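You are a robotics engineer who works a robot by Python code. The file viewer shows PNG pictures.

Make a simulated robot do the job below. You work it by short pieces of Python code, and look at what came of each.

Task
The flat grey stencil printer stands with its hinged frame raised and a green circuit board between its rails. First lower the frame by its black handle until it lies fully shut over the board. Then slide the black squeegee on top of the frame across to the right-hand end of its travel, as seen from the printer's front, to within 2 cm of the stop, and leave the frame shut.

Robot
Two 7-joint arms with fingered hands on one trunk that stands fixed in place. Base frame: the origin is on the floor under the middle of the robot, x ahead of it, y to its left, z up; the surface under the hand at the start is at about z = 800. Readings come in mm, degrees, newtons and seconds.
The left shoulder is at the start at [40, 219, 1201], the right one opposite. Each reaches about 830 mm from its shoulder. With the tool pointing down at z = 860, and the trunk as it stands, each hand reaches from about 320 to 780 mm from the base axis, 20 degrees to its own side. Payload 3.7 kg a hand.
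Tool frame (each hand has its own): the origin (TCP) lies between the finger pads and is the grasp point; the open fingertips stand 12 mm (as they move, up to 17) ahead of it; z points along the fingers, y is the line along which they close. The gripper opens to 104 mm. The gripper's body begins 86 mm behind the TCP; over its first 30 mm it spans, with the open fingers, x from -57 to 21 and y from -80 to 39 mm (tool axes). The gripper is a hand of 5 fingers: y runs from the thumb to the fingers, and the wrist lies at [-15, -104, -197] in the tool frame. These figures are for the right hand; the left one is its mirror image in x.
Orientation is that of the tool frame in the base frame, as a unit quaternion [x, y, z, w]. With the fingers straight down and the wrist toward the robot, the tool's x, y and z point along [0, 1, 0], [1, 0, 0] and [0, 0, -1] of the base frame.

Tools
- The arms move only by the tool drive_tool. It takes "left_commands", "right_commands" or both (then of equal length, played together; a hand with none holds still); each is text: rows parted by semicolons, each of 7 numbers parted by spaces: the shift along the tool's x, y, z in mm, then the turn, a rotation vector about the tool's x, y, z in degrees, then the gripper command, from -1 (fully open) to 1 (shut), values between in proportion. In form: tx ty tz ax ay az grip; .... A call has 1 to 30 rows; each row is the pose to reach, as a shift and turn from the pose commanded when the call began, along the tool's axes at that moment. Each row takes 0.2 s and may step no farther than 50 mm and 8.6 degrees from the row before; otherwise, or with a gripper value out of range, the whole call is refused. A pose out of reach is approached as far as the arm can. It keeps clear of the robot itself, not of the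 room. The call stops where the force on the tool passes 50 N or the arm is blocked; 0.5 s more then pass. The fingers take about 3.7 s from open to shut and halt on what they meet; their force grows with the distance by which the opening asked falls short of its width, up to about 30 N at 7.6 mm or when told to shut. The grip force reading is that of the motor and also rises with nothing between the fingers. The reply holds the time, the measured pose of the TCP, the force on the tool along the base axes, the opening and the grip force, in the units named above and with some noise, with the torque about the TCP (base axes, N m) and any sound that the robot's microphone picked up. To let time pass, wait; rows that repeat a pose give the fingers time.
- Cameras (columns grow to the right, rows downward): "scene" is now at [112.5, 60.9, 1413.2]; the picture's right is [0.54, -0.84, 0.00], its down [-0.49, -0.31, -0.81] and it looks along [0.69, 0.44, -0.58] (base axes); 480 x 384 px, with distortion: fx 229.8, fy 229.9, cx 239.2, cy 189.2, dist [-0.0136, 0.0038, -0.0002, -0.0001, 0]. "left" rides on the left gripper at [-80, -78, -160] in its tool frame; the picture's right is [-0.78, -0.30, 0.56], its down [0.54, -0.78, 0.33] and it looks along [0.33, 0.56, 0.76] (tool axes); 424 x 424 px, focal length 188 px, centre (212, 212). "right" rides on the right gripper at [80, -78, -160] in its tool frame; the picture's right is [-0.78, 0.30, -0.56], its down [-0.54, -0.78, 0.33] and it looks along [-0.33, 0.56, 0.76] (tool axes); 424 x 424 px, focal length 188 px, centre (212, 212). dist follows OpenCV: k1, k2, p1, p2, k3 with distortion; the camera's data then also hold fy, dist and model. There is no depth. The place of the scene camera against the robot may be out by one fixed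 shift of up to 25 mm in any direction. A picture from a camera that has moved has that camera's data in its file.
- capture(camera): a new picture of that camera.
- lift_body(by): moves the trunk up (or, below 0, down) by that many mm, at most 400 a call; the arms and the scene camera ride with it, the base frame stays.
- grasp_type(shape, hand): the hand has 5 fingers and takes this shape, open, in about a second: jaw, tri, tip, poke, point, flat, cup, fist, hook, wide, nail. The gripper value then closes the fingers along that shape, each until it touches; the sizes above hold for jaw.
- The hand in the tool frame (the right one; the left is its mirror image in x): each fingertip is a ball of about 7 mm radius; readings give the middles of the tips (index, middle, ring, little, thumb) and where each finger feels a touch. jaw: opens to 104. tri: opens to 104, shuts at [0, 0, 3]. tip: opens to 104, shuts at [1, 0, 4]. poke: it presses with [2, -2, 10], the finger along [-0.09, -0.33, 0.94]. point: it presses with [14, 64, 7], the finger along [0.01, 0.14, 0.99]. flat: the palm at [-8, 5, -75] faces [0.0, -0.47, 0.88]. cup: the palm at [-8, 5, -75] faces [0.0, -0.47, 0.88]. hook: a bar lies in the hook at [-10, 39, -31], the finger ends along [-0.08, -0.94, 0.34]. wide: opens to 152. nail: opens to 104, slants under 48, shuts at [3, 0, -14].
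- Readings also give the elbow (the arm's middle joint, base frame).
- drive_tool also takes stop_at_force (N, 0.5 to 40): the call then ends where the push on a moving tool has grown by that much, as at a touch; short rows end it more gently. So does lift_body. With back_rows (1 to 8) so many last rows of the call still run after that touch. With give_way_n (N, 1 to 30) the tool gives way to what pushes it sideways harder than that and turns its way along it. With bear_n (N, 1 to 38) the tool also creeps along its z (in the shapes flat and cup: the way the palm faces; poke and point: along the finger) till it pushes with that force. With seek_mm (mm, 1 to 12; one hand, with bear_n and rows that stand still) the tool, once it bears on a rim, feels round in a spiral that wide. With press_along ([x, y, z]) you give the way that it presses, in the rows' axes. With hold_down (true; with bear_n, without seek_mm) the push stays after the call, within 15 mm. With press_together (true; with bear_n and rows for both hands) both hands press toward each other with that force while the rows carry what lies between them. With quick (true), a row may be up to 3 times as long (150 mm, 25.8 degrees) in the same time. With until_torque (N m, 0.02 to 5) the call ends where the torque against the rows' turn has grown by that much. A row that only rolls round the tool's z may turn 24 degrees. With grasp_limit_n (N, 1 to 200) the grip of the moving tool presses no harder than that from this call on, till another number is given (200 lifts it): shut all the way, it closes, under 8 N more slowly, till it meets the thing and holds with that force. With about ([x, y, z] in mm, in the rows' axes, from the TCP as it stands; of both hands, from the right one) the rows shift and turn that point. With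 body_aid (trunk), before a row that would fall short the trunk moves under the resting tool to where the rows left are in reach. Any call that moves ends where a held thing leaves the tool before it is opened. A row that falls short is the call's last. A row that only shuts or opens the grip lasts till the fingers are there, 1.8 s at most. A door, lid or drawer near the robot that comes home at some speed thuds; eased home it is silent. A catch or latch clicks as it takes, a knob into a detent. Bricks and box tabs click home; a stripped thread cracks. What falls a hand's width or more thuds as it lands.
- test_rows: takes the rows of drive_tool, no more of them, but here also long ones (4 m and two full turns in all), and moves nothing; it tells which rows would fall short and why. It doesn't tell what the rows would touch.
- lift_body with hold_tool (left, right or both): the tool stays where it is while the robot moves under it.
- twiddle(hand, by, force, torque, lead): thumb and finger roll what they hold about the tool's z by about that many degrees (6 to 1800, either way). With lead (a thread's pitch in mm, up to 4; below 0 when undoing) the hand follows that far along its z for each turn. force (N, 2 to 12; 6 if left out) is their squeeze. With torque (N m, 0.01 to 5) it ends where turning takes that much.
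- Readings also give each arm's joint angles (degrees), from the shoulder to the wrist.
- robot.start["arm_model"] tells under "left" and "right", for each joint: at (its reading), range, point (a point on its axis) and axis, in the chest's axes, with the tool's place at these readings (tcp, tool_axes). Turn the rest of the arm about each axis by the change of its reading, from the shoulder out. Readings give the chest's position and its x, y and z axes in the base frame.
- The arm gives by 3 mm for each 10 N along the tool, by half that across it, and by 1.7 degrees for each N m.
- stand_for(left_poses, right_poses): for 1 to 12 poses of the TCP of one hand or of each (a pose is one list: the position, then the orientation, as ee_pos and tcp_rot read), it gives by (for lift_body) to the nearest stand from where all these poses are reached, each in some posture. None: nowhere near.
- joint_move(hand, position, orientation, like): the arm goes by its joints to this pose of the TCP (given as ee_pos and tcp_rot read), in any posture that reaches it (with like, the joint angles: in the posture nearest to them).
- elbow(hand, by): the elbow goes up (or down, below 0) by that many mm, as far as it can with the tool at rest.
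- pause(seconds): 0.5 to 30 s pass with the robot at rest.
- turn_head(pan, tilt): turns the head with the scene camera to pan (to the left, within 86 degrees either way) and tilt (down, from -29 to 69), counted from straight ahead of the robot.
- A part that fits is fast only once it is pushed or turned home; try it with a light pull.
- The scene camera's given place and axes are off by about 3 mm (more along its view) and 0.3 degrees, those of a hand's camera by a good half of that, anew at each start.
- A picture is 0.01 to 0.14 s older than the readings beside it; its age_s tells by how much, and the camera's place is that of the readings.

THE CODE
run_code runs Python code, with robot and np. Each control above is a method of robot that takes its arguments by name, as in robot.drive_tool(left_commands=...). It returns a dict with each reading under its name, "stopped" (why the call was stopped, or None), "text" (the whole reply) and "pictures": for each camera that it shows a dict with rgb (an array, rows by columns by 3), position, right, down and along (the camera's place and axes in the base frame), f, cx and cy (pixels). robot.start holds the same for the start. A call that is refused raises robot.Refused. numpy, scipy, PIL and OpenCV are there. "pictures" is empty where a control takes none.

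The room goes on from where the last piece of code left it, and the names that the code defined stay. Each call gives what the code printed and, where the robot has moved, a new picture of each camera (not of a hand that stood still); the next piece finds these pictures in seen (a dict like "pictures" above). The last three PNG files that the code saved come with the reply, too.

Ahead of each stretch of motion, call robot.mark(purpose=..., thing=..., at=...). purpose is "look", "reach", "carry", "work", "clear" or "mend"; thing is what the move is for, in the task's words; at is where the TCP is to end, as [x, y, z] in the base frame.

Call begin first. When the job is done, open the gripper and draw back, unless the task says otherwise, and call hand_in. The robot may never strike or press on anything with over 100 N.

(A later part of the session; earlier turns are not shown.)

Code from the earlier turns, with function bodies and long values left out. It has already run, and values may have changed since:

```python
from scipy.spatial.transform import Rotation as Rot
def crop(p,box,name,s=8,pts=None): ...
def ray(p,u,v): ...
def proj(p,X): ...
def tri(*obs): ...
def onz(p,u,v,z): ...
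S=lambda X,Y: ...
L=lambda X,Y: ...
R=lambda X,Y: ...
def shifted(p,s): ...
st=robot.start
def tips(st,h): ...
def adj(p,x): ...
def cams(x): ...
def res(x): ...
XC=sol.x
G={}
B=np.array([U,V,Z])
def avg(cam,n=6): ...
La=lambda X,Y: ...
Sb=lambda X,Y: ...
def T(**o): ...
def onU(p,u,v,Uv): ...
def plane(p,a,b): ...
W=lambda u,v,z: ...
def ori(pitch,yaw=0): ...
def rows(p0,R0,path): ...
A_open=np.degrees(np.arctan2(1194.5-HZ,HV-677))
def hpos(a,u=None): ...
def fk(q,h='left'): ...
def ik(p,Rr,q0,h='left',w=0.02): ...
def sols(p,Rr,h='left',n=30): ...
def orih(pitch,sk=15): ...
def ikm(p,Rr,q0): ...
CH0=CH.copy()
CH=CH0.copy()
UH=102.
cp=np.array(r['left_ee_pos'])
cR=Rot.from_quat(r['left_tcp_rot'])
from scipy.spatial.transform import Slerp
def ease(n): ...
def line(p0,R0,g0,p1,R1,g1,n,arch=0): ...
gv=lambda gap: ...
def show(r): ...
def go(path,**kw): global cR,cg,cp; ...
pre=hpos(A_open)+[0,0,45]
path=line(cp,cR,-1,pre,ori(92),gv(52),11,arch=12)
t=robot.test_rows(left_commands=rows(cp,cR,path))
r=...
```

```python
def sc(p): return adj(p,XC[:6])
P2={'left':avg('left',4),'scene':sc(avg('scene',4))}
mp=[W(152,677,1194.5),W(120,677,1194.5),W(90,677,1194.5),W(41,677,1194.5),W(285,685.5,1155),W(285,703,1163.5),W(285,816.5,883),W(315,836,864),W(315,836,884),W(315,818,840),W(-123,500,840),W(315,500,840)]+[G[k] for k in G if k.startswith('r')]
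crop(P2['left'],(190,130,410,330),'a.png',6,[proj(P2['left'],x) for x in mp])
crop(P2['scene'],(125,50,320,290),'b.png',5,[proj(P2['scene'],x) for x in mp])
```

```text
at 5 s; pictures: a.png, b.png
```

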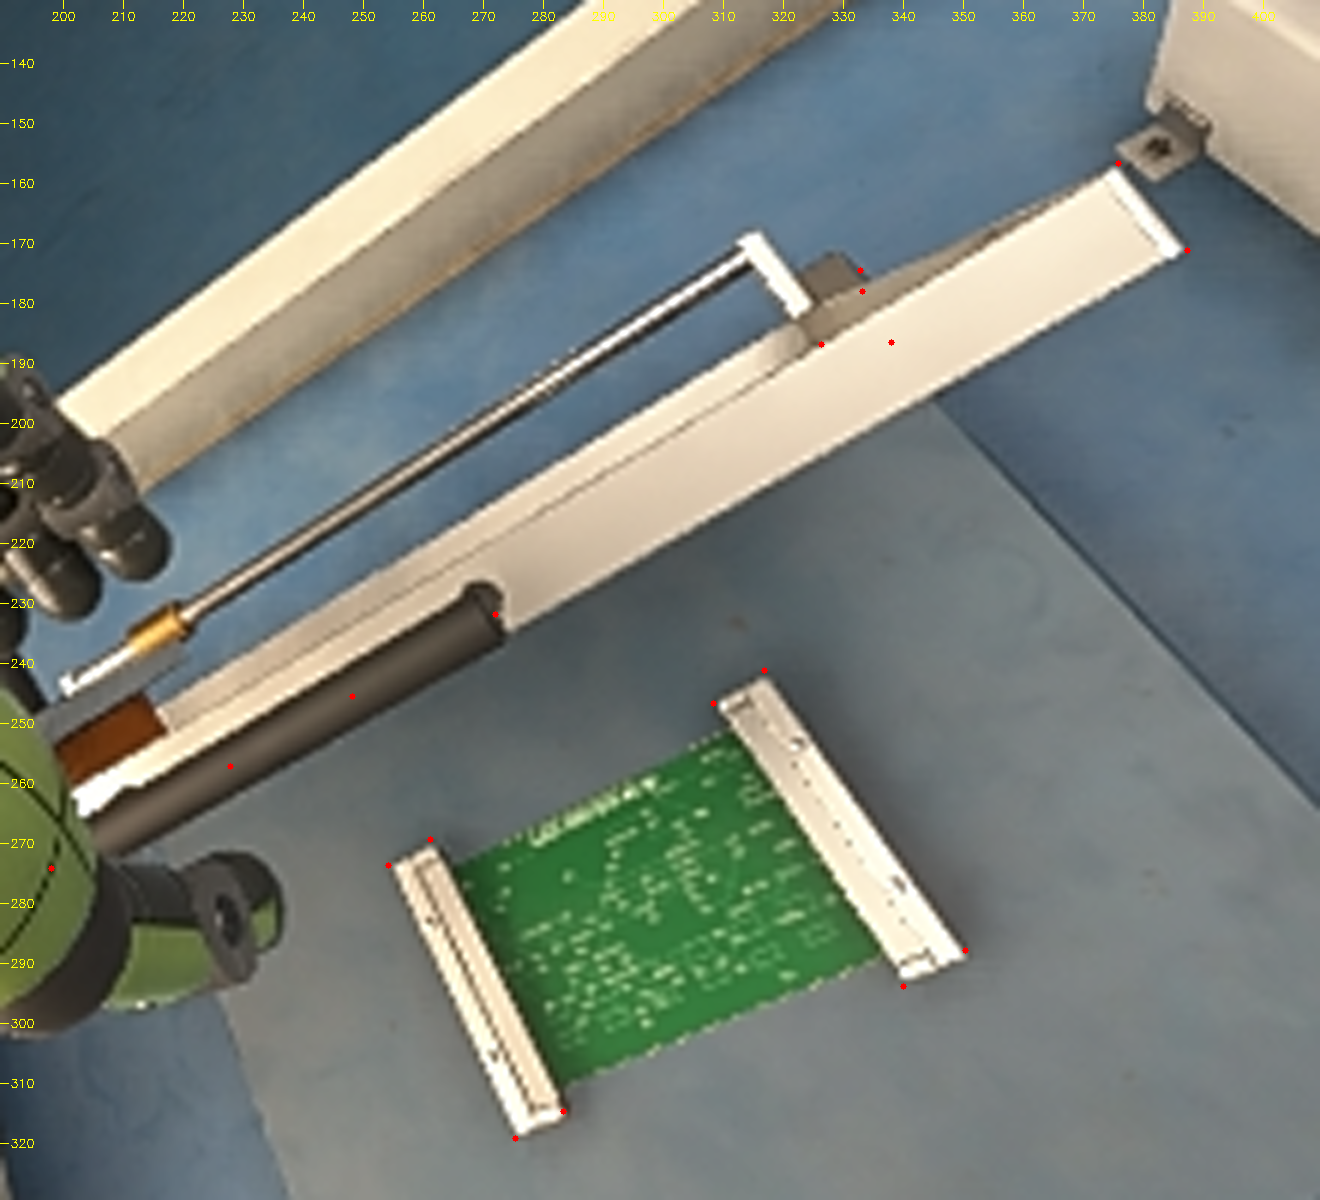

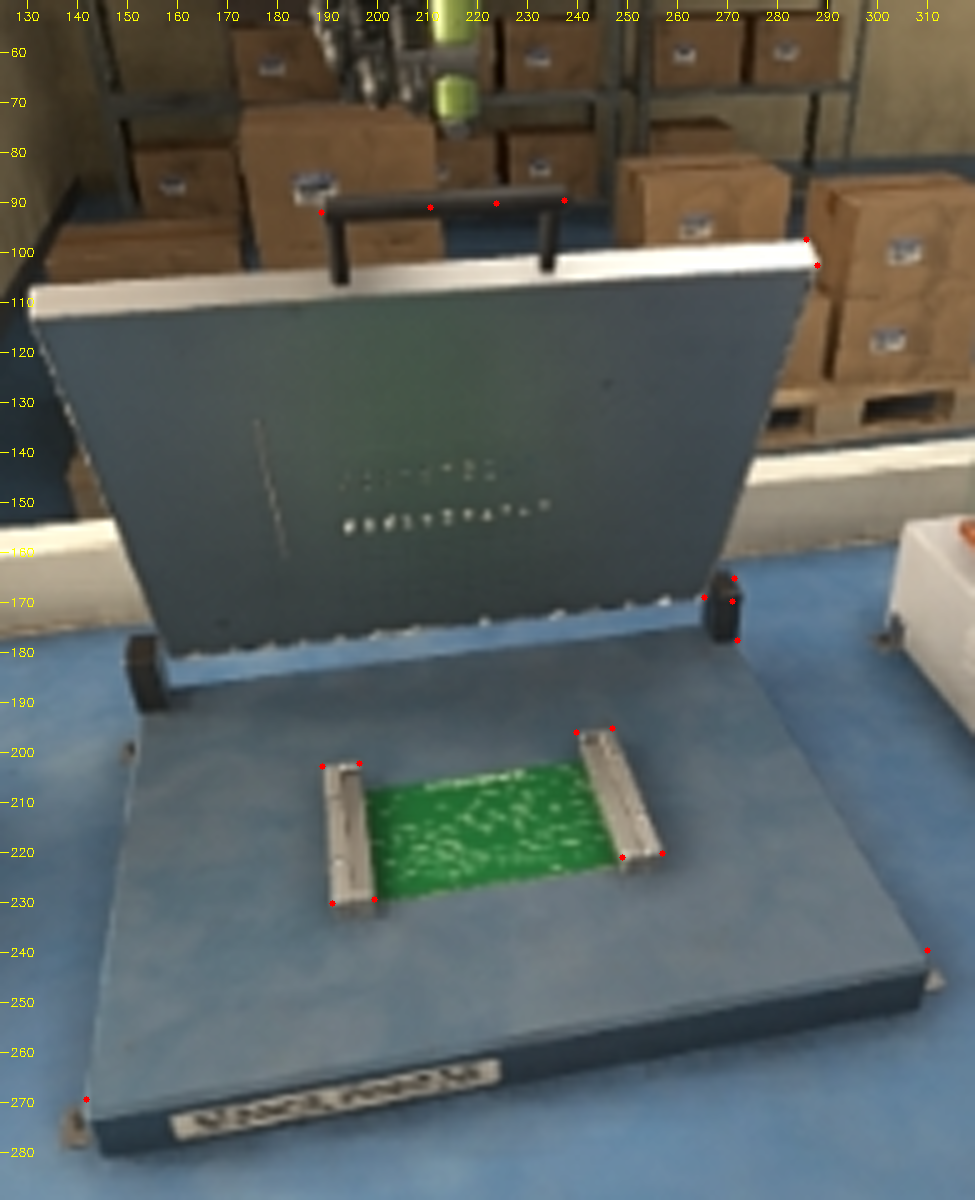

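```python
gp=W(UH,676.5,1193.0)
path=line(cp,cR,cg,gp,ori(92),gv(34),6)+[(gp,ori(92),1.0)]
r=go(path,grasp_limit_n=15)
crop(r['pictures']['left'],(150,170,330,330),'a.png',6) if 'left' in r['pictures'] else print(r['pictures'].keys())
```

```text
stopped None UVZ [ 100.1  675.4 1191.6] z [-0.001 -0.039 -0.999] F [ 0.6 -2.3 -0.5] T [-0.03 -0.01 -0.12]
clock: 8.5
left_ee_pos: [549.6, 405.1, 1191.6]
left_tcp_rot: [0.387, 0.922, -0.018, -0.008]
left_ft_force: [-1.2, -2.0, -0.5]
left_ft_torque: [-0.03, 0.01, -0.12]
left_finger_gap: 4.2
left_finger_force: 14.7
left_shape: jaw
left_fingertips: [[-4.5, 8.6, 2.8], [11.5, 8.8, 3.9], [28.7, 10.8, -0.5], [43.4, 7.6, -11.8], [-0.2, -9.4, 3.0]]
left_touch: [[-6.7, 5.9, 0.0], [10.9, 5.2, -0.1], [27.4, 6.2, -2.4], [45.3, 3.8, -6.9], [0.3, -4.4, -0.8]]
left_joint angles: [-34.6, 139.4, 46.9, 69.4, 96.5, -85.3, 59.5]
left_elbow: [193.6, 414.4, 1319.1]
left joints allow a turn about the tool's z of: [100.0, -30.0]
chest position: [2.2, 2.2, 1119.4]
dict_keys([])
at 9 s; pictures: scene, left
```

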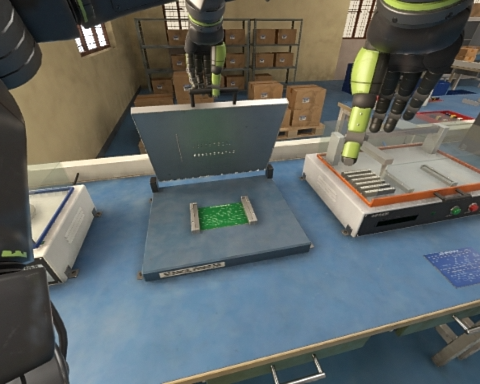

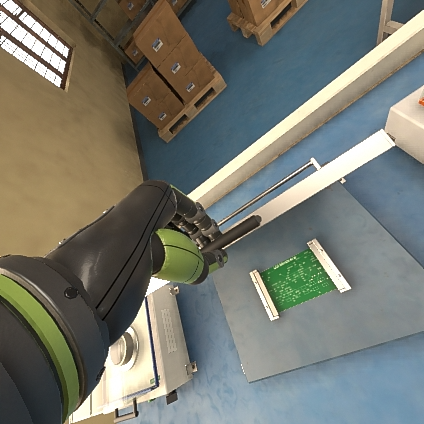

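```python
P3=dict(seen)
HV,HZ=836.5,863.
RAD=np.hypot(HV-675.4,1191.6-HZ); A_open=np.degrees(np.arctan2(1191.6-HZ,HV-675.4)); UH=100.5
print(RAD,A_open)
cp=hpos(A_open)
pit=lambda a:78+14*a/A_open
aa=A_open+(33-A_open)*ease(14)
path=[(hpos(a),ori(pit(a)),1.0) for a in aa]
robot.mark(purpose='work',thing='frame by its black handle',at=hpos(0).round(0).tolist())
r=go(path); print('aim',B@path[-1][0])
P4={'left':avg('left',3),'scene':sc(avg('scene',3))}
crop(P3['left'],(150,170,330,330),'a.png',5)
crop(P4['left'],(150,170,330,330),'b.png',5)
```

```text
365.966077662944 63.88305527819593
stopped None UVZ [ 100.4  530.5 1063.8] z [-0.005  0.085 -0.996] F [ 1.2  0.9 -0.3] T [-0.01  0.19 -0.26]
clock: 11.8
left_ee_pos: [447.0, 302.8, 1063.8]
left_tcp_rot: [0.387, 0.921, 0.04, 0.014]
left_ft_force: [1.5, -0.2, -0.3]
left_ft_torque: [0.13, 0.14, -0.26]
left_finger_gap: 4.6
left_finger_force: 14.6
left_shape: jaw
left_fingertips: [[-5.2, 8.5, 2.7], [10.6, 8.1, 3.3], [26.9, 9.8, -1.4], [43.4, 7.6, -11.8], [-1.2, -8.7, 3.3]]
left_touch: [[-5.7, 5.4, -2.1], [11.0, 5.4, -1.3], [26.9, 5.1, -2.2], [44.6, 5.6, -8.4], [-1.1, -5.1, -4.2]]
left_joint angles: [-27.9, 133.0, 41.6, 120.9, 83.3, -84.0, 103.8]
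left_elbow: [159.8, 443.1, 1312.4]
left joints allow a turn about the tool's z of: [210.0, -70.0]
chest position: [3.2, 2.0, 1118.7]
aim [ 100.5         529.5750218  1062.31941139]
at 12 s; pictures: scene, left, a.png, b.png
```

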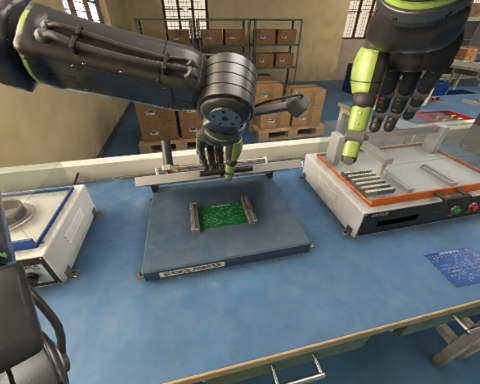

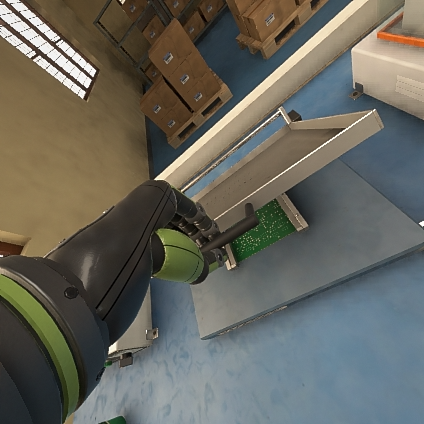

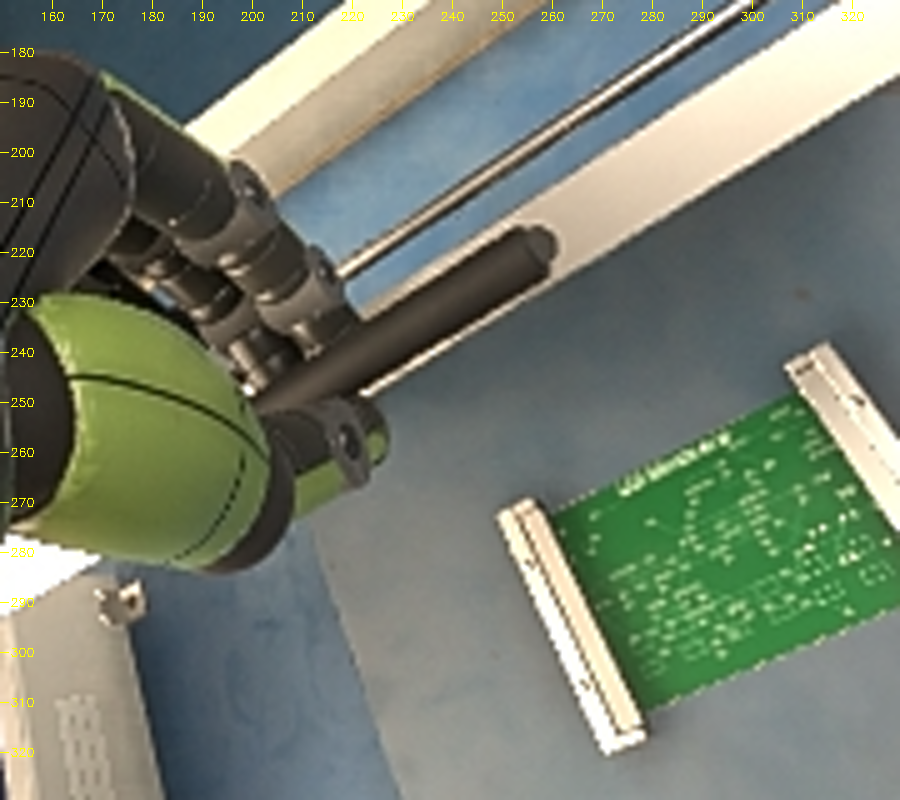

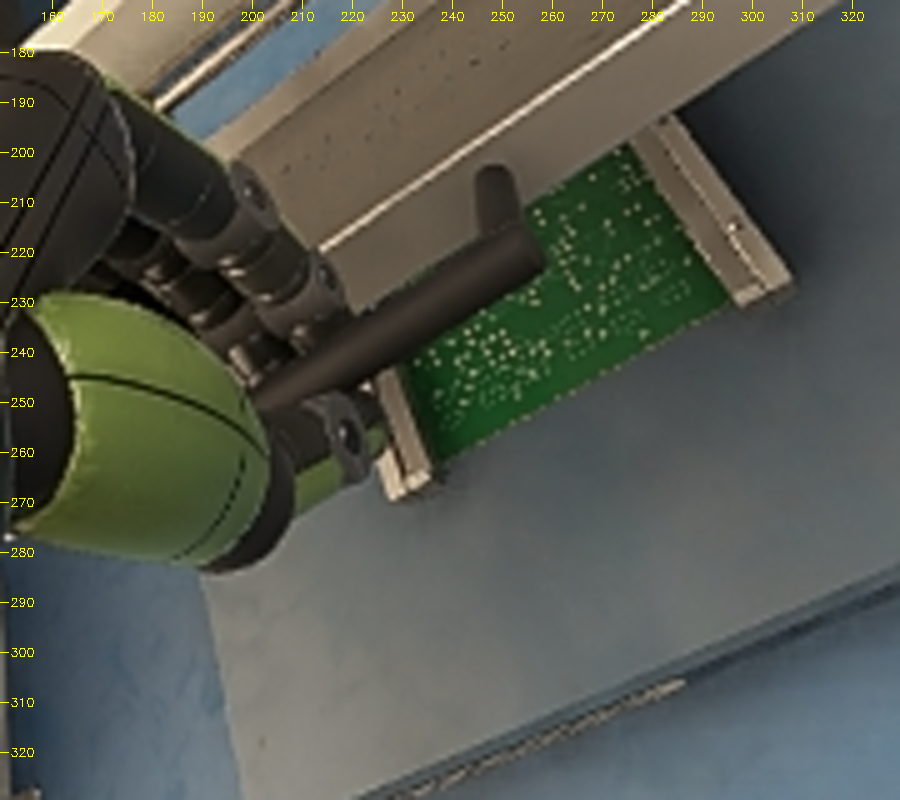

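```python
RAD=366.5
aa=33+(1.8-33)*ease(14)
path=[(hpos(a),ori(pit(a)),1.0) for a in aa]
fin=[(hpos(a),ori(pit(1.8)),1.0) for a in np.linspace(1.4,-2.6,11)]
t=robot.test_rows(left_commands=rows(cp,cR,path+fin)); print(t['text'])
if 'every row' in t['text']:
    r=go(path); print('aim',B@path[-1][0])
    if not r['stopped'] and np.linalg.norm(r['left_ft_force'])<12:
        r=go(fin,stop_at_force=5)
```

```text
every row is in reach
left fingertips at the last pose, as now bent (base frame): [[414.0, 263.0, 846.0], [403.0, 275.0, 846.0], [392.0, 287.0, 851.0], [377.0, 295.0, 861.0], [400.0, 255.0, 843.0]]
stopped None UVZ [100.3 471.7 874.5] z [-0.013  0.203 -0.979] F [ 1.2  2.9 -0.1] T [ 0.06  0.36 -0.25]
clock: 15.1
left_ee_pos: [405.3, 261.4, 874.5]
left_tcp_rot: [0.386, 0.917, 0.097, 0.033]
left_ft_force: [2.9, 1.2, -0.1]
left_ft_torque: [0.3, 0.21, -0.25]
left_finger_gap: 3.1
left_finger_force: 15.3
left_shape: jaw
left_fingertips: [[-6.2, 8.1, 2.5], [10.1, 6.9, 2.4], [26.9, 9.8, -1.4], [43.3, 6.8, -13.4], [-0.3, -7.7, 3.2]]
left_touch: [[-5.6, 4.7, -3.2], [9.9, 5.5, -1.9], [26.9, 4.7, -3.1], [42.6, 4.1, -9.4], [-1.2, -5.8, -5.1]]
left_joint angles: [-61.4, 143.5, 39.6, 136.0, 52.2, -91.2, 146.5]
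left_elbow: [279.6, 398.7, 1230.3]
left joints allow a turn about the tool's z of: [240.0, -20.0]
chest position: [2.2, 2.6, 1119.4]
aim [100.5        470.18084563 874.5120432 ]
stopped stopped in row 9 (left hand): the force on the tool changed by as much as was asked; the commanded pose now lies on the row's line, as far along as the tool got UVZ [100.7 470.7 859.2] z [-0.012  0.202 -0.979] F [0.5 2.6 0.6] T [ 0.03  0.4  -0.22]
clock: 17.3
left_ee_pos: [404.8, 260.4, 859.2]
left_tcp_rot: [0.387, 0.917, 0.096, 0.033]
left_ft_force: [2.2, 1.5, 0.6]
left_ft_torque: [0.3, 0.26, -0.22]
left_finger_gap: 2.6
left_finger_force: 15.2
left_shape: jaw
left_fingertips: [[-6.2, 8.1, 2.5], [10.1, 6.9, 2.4], [26.9, 9.8, -1.4], [42.3, 8.2, -12.8], [-0.5, -5.4, 3.0]]
left_touch: [[-4.9, 5.2, -4.7], [10.3, 4.3, -3.1], [26.7, 4.3, -4.2], [43.5, 4.7, -11.4], [-0.8, -4.0, -6.3]]
left_joint angles: [-63.9, 144.4, 38.8, 135.1, 50.3, -91.0, 148.1]
left_elbow: [283.8, 394.8, 1221.3]
left joints allow a turn about the tool's z of: [230.0, -10.0]
chest position: [1.8, 2.4, 1119.3]
stopped in row 9 (left hand): the force on the tool changed by as much as was asked; the commanded pose now lies on the row's line, as far along as the tool got
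at 17 s; pictures: scene, left
```

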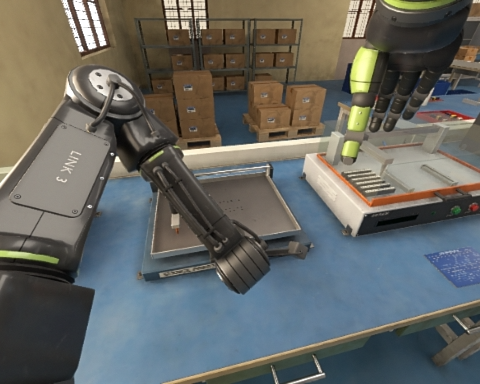

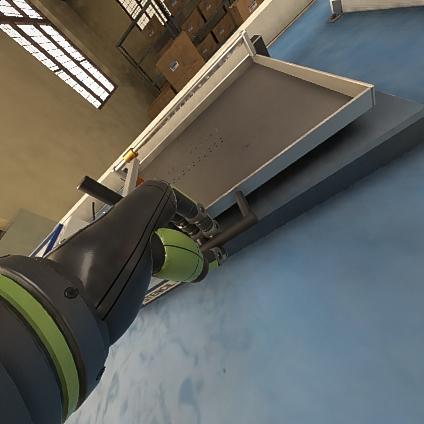

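```python
P5={'left':avg('left',4),'scene':sc(avg('scene',4)),'right':avg('right',4)}
crop(P5['scene'],(130,150,320,290),'a.png',6)
crop(P5['left'],(60,10,400,270),'b.png',4)
crop(P5['right'],(0,60,160,260),'c.png',6)
```

```text
at 17 s; pictures: a.png, b.png, c.png
```

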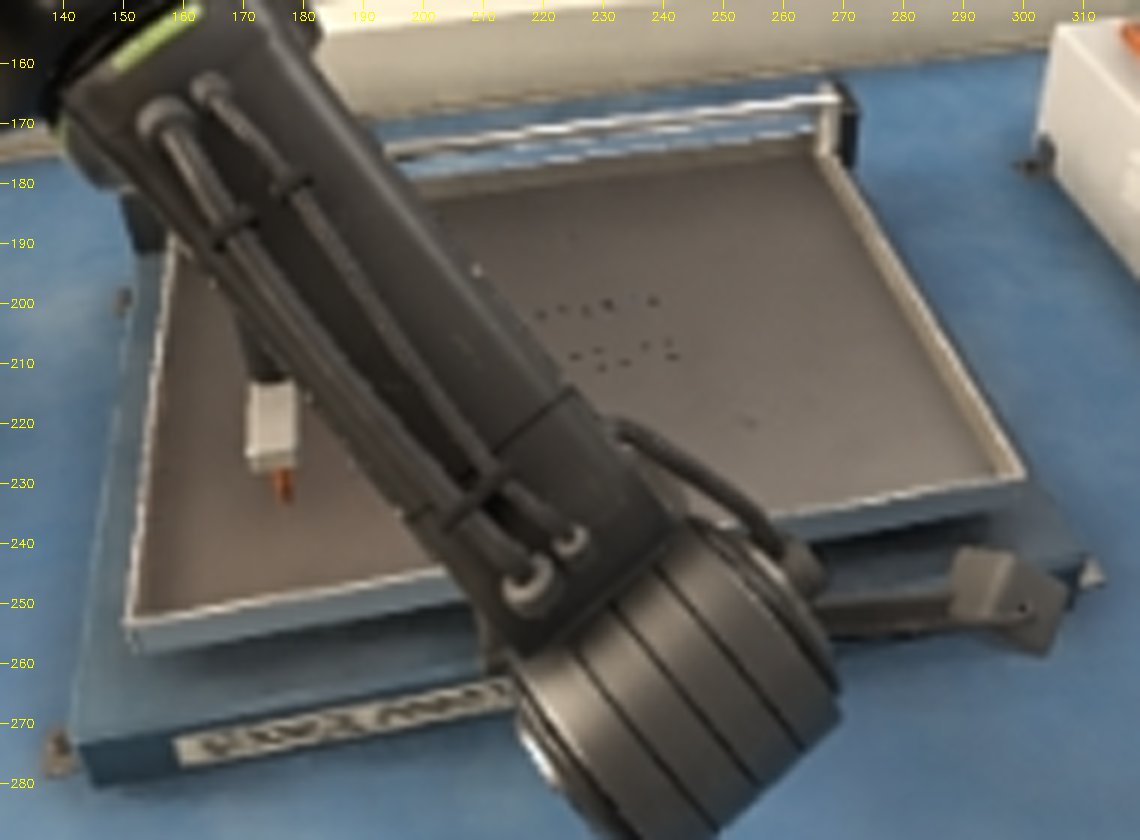

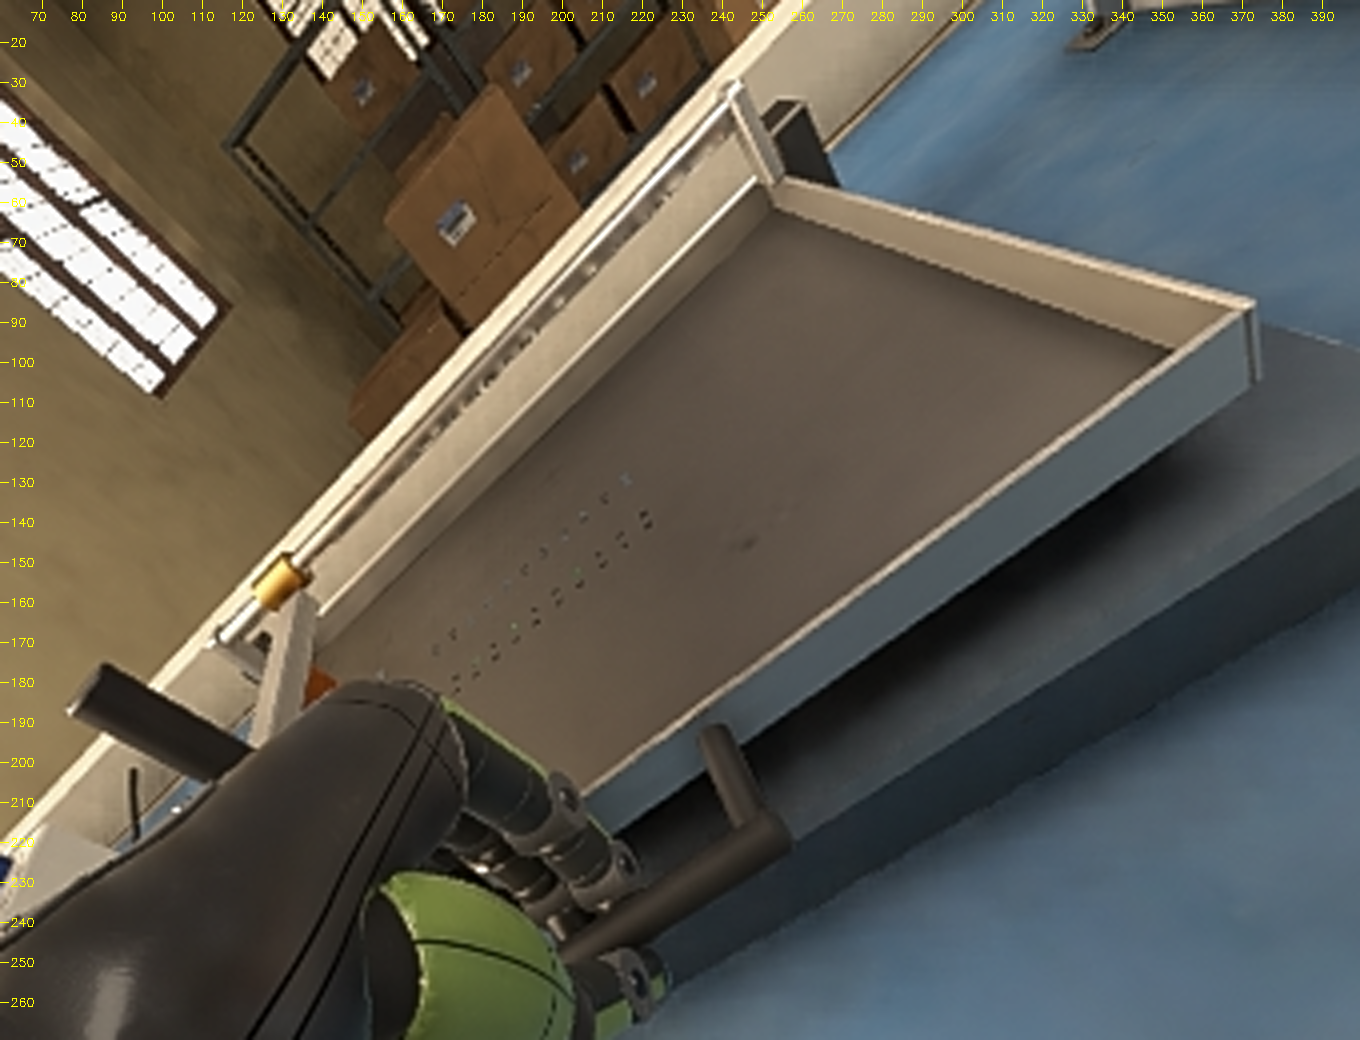

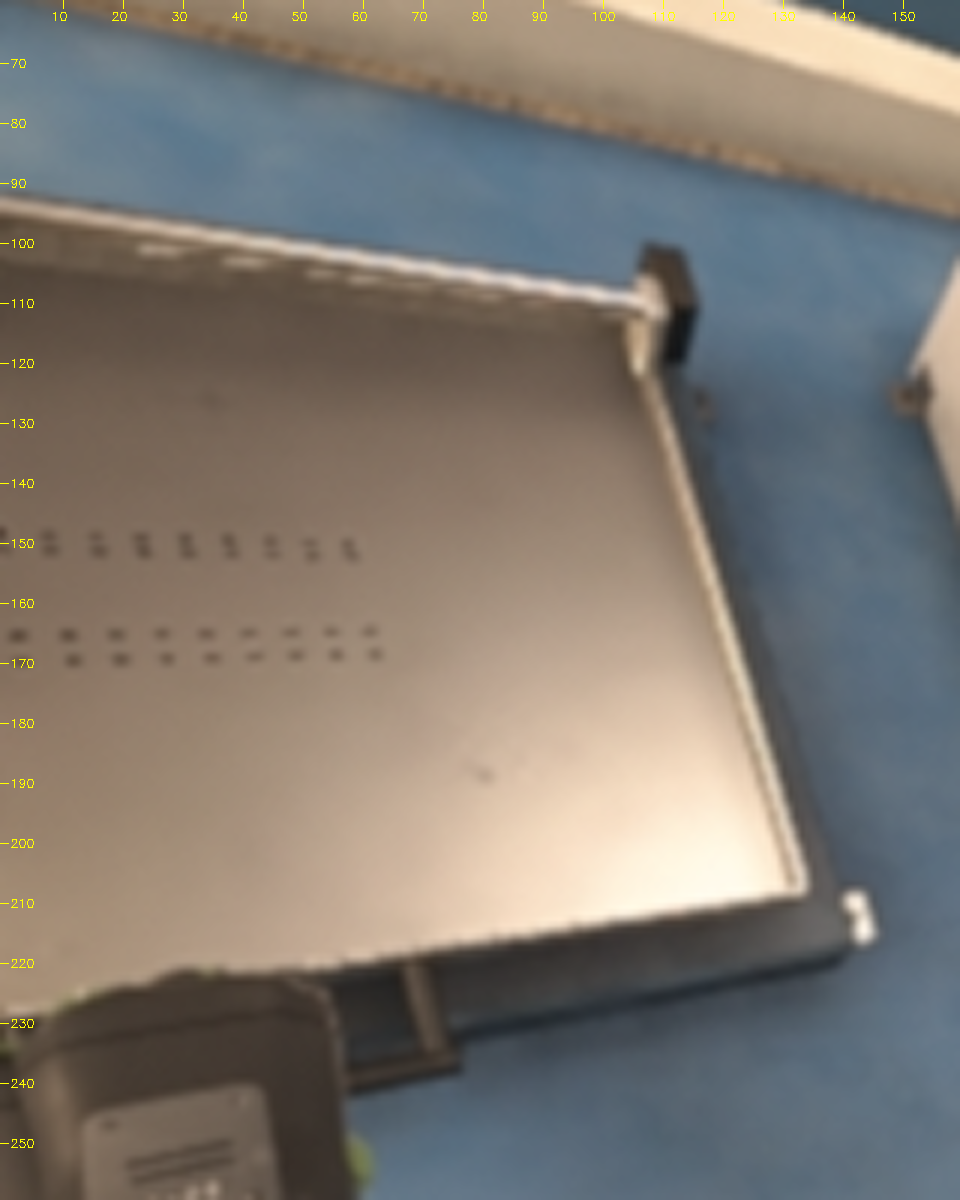

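```python
S5=lambda X,Y:(P5['scene'],130+X/6-.5,150+Y/6-.5)
L5=lambda X,Y:(P5['left'],60+X/4-.5,10+Y/4-.5)
R5=lambda X,Y:(adj(P5['right'],XC[12:]),X/6-.5,60+Y/6-.5)
def TT(n,*o):
    X,e=tri(*o); print(n,(B@X).round(1),e)
TT('front right top',S5(1026,474),L5(1256,301),R5(808,893))
TT('front right low',S5(1015,505),L5(1262,380))
TT('back right top',S5(830,158),L5(781,180),R5(643,374))
TT('post top',S5(830,92),L5(733,86),R5(653,298))
TT('bar end',L5(783,826),R5(461,1057))
for X,Y in [(783,174),(1000,232),(1256,300)]: print('right wall top',onU(*L5(X,Y),285))
for X,Y in [(86,688),(235,764),(283,580)]:
    print([onU(*L5(X,Y),u).tolist() for u in (-40,-35,-30)])
for X,Y in [(247,455),(297,455),(247,383),(293,383)]:
    print([(B@onz(*S5(X,Y),z)).round(1).tolist() for z in (890,900)])
crop(P4['scene'],(150,130,200,190),'a.png',14)
crop(P5['left'],(65,135,155,215),'b.png',10)
```

```text
front right top [285.8 511.9 876.1] [[-0.2, -0.1], [2.1, -0.9], [-0.3, -0.1]]
front right low [280.9 507.  862.5] [[-0.1, -0.0], [0.3, -0.0]]
back right top [280.9 777.  877.3] [[-0.4, -0.0], [0.2, -0.2], [0.4, 0.2]]
post top [282.  787.  915.5] [[-0.2, 0.2], [0.1, -0.4], [0.2, -0.1]]
bar end [152.4 471.7 868. ] [[0.5, -0.7], [-0.3, 0.2]]
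right wall top [285.  788.1 875.3]
right wall top [285.  606.6 875.6]
right wall top [285.  513.1 875.9]
[[-40.0, 627.2, 966.7], [-35.0, 621.1, 967.5], [-30.0, 615.1, 968.2]]
[[-40.0, 630.6, 907.0], [-35.0, 624.5, 909.1], [-30.0, 618.4, 911.2]]
[[-40.0, 797.4, 907.0], [-35.0, 787.6, 909.1], [-30.0, 777.7, 911.2]]
[[-47.7, 583.2, 890.0], [-45.7, 572.3, 900.0]]
[[-26.4, 578.5, 890.0], [-24.8, 567.8, 900.0]]
[[-48.6, 631.2, 890.0], [-46.6, 619.4, 900.0]]
[[-27.8, 626.6, 890.0], [-26.3, 614.8, 900.0]]
at 17 s; pictures: a.png, b.png
```

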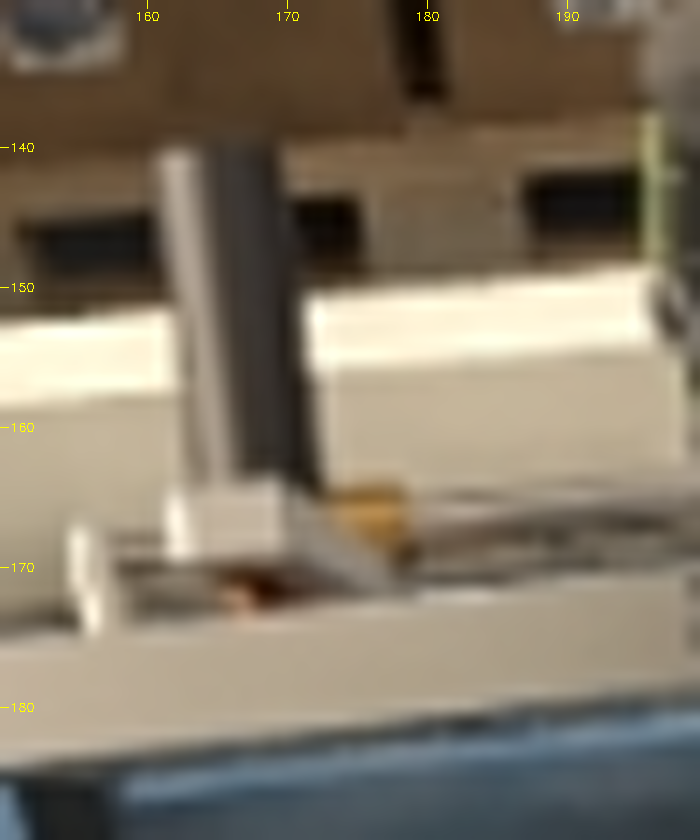

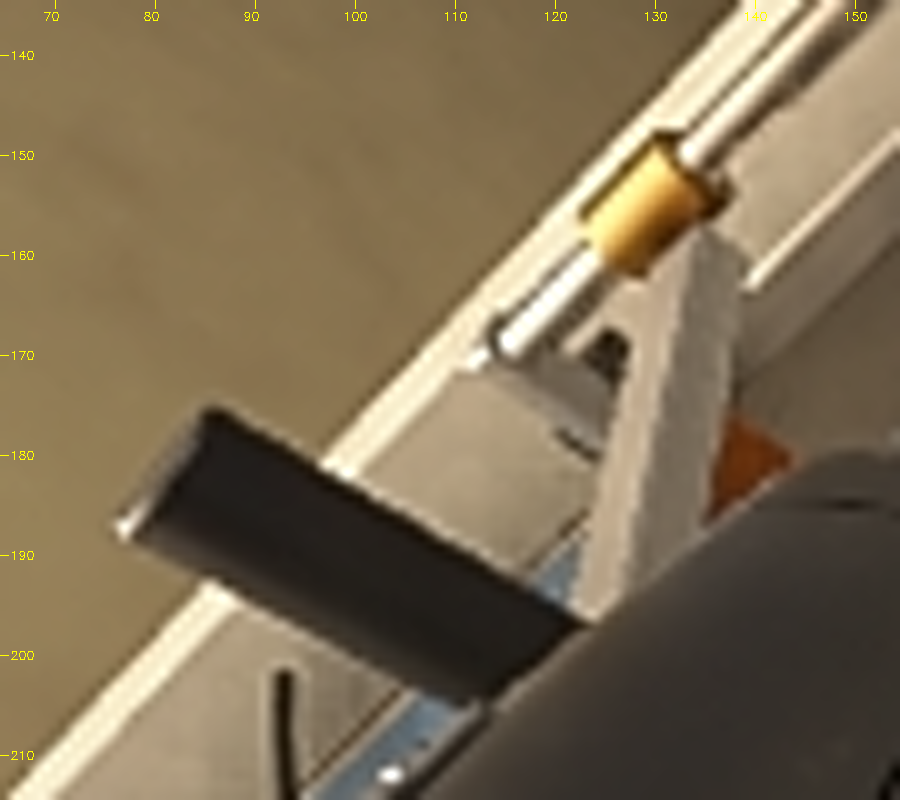

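```python
def bez(ps,s):
    ps=[np.array(p,float) for p in ps]
    while len(ps)>1: ps=[a+(b-a)*s for a,b in zip(ps,ps[1:])]
    return ps[0]
def to_sq(Rs,n=15):
    off=-2*Rs.apply([1,0,0])
    tgt=W(-35.5,625,1000)+off
    sl=Slerp([0,1],Rot.concatenate([cR,Rs]))
    path=[(cp,cR,gv(26))]
    for s in ease(n):
        k=np.clip((s-.1)/.9,0,1)
        path.append((bez([cp,cp+W(0,-15,120),tgt+W(30,-35,25),tgt],s),sl(k),gv(26+32*min(1,k*1.3))))
    return path
for pitch,yaw in[(85,0),(85,-30),(85,-45),(78,-45),(90,-45),(85,-60),(90,-60),(90,-75),(90,-90)]:
    Rs=ori(pitch,yaw)
    path=to_sq(Rs)+[(W(u,625,940),Rs,0) for u in(-35,0,50,100,150,200,230,250,270)]
    t=robot.test_rows(left_commands=rows(cp,cR,path)); print(pitch,yaw,t['text'].split('\n')[0][:200])
CH=CH0-[0,0,81]
for pitch,yaw in[(85,-45),(85,-60),(90,-75)]:
    q=np.array(r['left_joint angles']); Rs=ori(pitch,yaw)
    for p,Rr,g in to_sq(Rs)[3::4]+[(W(u,625,940),Rs,0) for u in(-35,100,230,270)]:
        q,e=ikm(p,Rr,q); print(yaw,(B@p).round(0),q.round(0),round(e,1))
```

```text
85 0 left hand would fall short: row 24, 25 (row 24: joint 1, 2 at its end (1 is at the shoulder); short by 12.0 mm and 0.0 degrees; another posture of the arm reaches the last pose; with body_aid the robo
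85 -30 every row is in reach
85 -45 every row is in reach
78 -45 every row is in reach
90 -45 every row is in reach
85 -60 every row is in reach
90 -60 every row is in reach
90 -75 every row is in reach
90 -90 every row is in reach
-45 [ 97. 471. 894.] [-58. 142.  40. 137.  54. -91. 143.] 0.1
-45 [ 53. 518. 976.] [-36. 108.  39. 140.  55. -82.  94.] 0.0
-45 [ -12.  597. 1007.] [-31.  82.  50. 122.  69. -75.  35.] 0.0
-45 [ -34.  624. 1000.] [-30.  80.  50. 113.  78. -71.  15.] 0.0
-45 [-35. 625. 940.] [-31.  75.  43. 114.  72. -64.  14.] 0.0
-45 [100. 625. 940.] [-44. 111.  35. 108.  71. -41.  47.] 0.0
-45 [230. 625. 940.] [-56. 137.  39.  93.  76. -35.  60.] 0.0
-45 [270. 625. 940.] [-60. 143.  42.  86.  79. -35.  59.] 0.0
-60 [ 97. 471. 894.] [-58. 141.  40. 137.  54. -91. 143.] 0.1
-60 [ 53. 518. 976.] [-37. 103.  42. 140.  54. -79.  85.] 0.0
-60 [ -13.  597. 1007.] [-31.  80.  52. 118.  79. -71.  18.] 0.0
-60 [ -34.  623. 1000.] [-30.  80.  50. 106.  91. -70.  -6.] 0.0
-60 [-35. 625. 940.] [-30.  76.  42. 107.  87. -63.  -8.] 0.0
-60 [100. 625. 940.] [-43. 110.  34. 103.  91. -35.  15.] 0.0
-60 [230. 625. 940.] [-56. 136.  37.  89.  98. -25.  26.] 0.0
-60 [270. 625. 940.] [-60. 142.  40.  82. 101. -26.  26.] 0.0
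-75 [ 97. 471. 894.] [-58. 141.  40. 137.  54. -91. 143.] 0.1
-75 [ 53. 518. 976.] [-39. 100.  45. 138.  57. -77.  75.] 0.0
-75 [ -13.  597. 1007.] [-31.  84.  51. 111.  90. -71.   2.] 0.0
-75 [ -35.  623. 1000.] [-32.  88.  48.  97. 105. -72. -25.] 0.0
-75 [-35. 625. 940.] [-36.  85.  42.  98. 104. -64. -28.] 0.0
-75 [100. 625. 940.] [-45. 115.  32.  94. 120. -38. -20.] 0.0
-75 [230. 625. 940.] [-58. 138.  38.  78. 132. -32. -18.] 0.1
-75 [270. 625. 940.] [-63. 145.  41.  71. 135. -33. -18.] 0.1
at 17 s; pictures: scene
```

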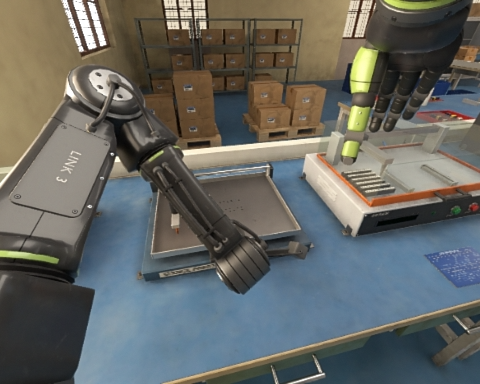

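```python
Rs=ori(88,-45)
path=to_sq(Rs)
robot.mark(purpose='clear',thing='black handle of the frame',at=cp.round(0).tolist())
r=go(path[:1])
if r['left_finger_gap']>18:
    robot.mark(purpose='reach',thing='black squeegee',at=W(-35,625,940).round(0).tolist())
    r=go(path[1:])
    P6={'left':avg('left',4),'scene':sc(avg('scene',4)),'right':avg('right',4)}
    mp=[W(-35.5,625,967),W(-35.5,625,900),W(285,512,876),W(-95,512,876)]
    crop(P6['left'],(150,160,330,330),'a.png',6,[proj(P6['left'],x) for x in mp])
    crop(P6['scene'],(130,140,320,290),'b.png',6,[proj(P6['scene'],x) for x in mp])
    crop(P6['right'],(0,60,160,260),'c.png',6)
```

```text
stopped None UVZ [100.1 469.9 861.2] z [-0.001  0.2   -0.98 ] F [ 0.2 -2.3 -0.1] T [0.04 0.02 0.03]
clock: 18.8
left_ee_pos: [403.8, 260.3, 861.2]
left_tcp_rot: [0.382, 0.919, 0.093, 0.038]
left_ft_force: [-1.5, -1.8, -0.1]
left_mean force: [0.57, -0.03, 0.93]
left_ft_torque: [0.04, -0.01, 0.03]
left_finger_gap: 27.6
left_finger_force: 0.1
left_shape: jaw
left_fingertips: [[-6.3, 20.3, 2.8], [11.6, 18.6, 3.8], [27.9, 20.9, -0.2], [42.4, 23.1, -12.7], [0.6, -21.0, 2.8]]
left_touch: [-, [11.8, 44.0, -8.9], -, -, -]
left_joint angles: [-64.1, 144.2, 38.9, 135.3, 50.0, -91.1, 148.8]
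left_elbow: [284.1, 394.4, 1221.1]
left joints allow a turn about the tool's z of: [230.0, -10.0]
chest position: [1.9, 0.5, 1118.3]
stopped None UVZ [-38.4 620.7 999.9] z [ 0.044  0.026 -0.999] F [0.4 0.  0.1] T [-0.01 -0.   -0.03]
clock: 22.2
left_ee_pos: [413.1, 464.8, 999.9]
left_tcp_rot: [0.705, 0.709, 0.013, 0.022]
left_ft_force: [0.3, -0.3, 0.1]
left_ft_torque: [-0.01, 0.01, -0.03]
left_finger_gap: 56.1
left_finger_force: 0.0
left_shape: jaw
left_fingertips: [[-6.9, 34.7, 4.3], [10.8, 36.5, 4.1], [28.3, 36.1, -0.3], [41.6, 38.7, -11.8], [0.5, -37.3, 2.7]]
left_joint angles: [-10.7, 76.9, 36.2, 112.0, 76.7, -79.3, 14.7]
left_elbow: [44.6, 529.9, 1056.5]
left joints allow a turn about the tool's z of: [170.0, -180.0]
chest position: [1.4, 2.9, 1119.1]
at 22 s; pictures: scene, left, a.png, b.png, c.png
```

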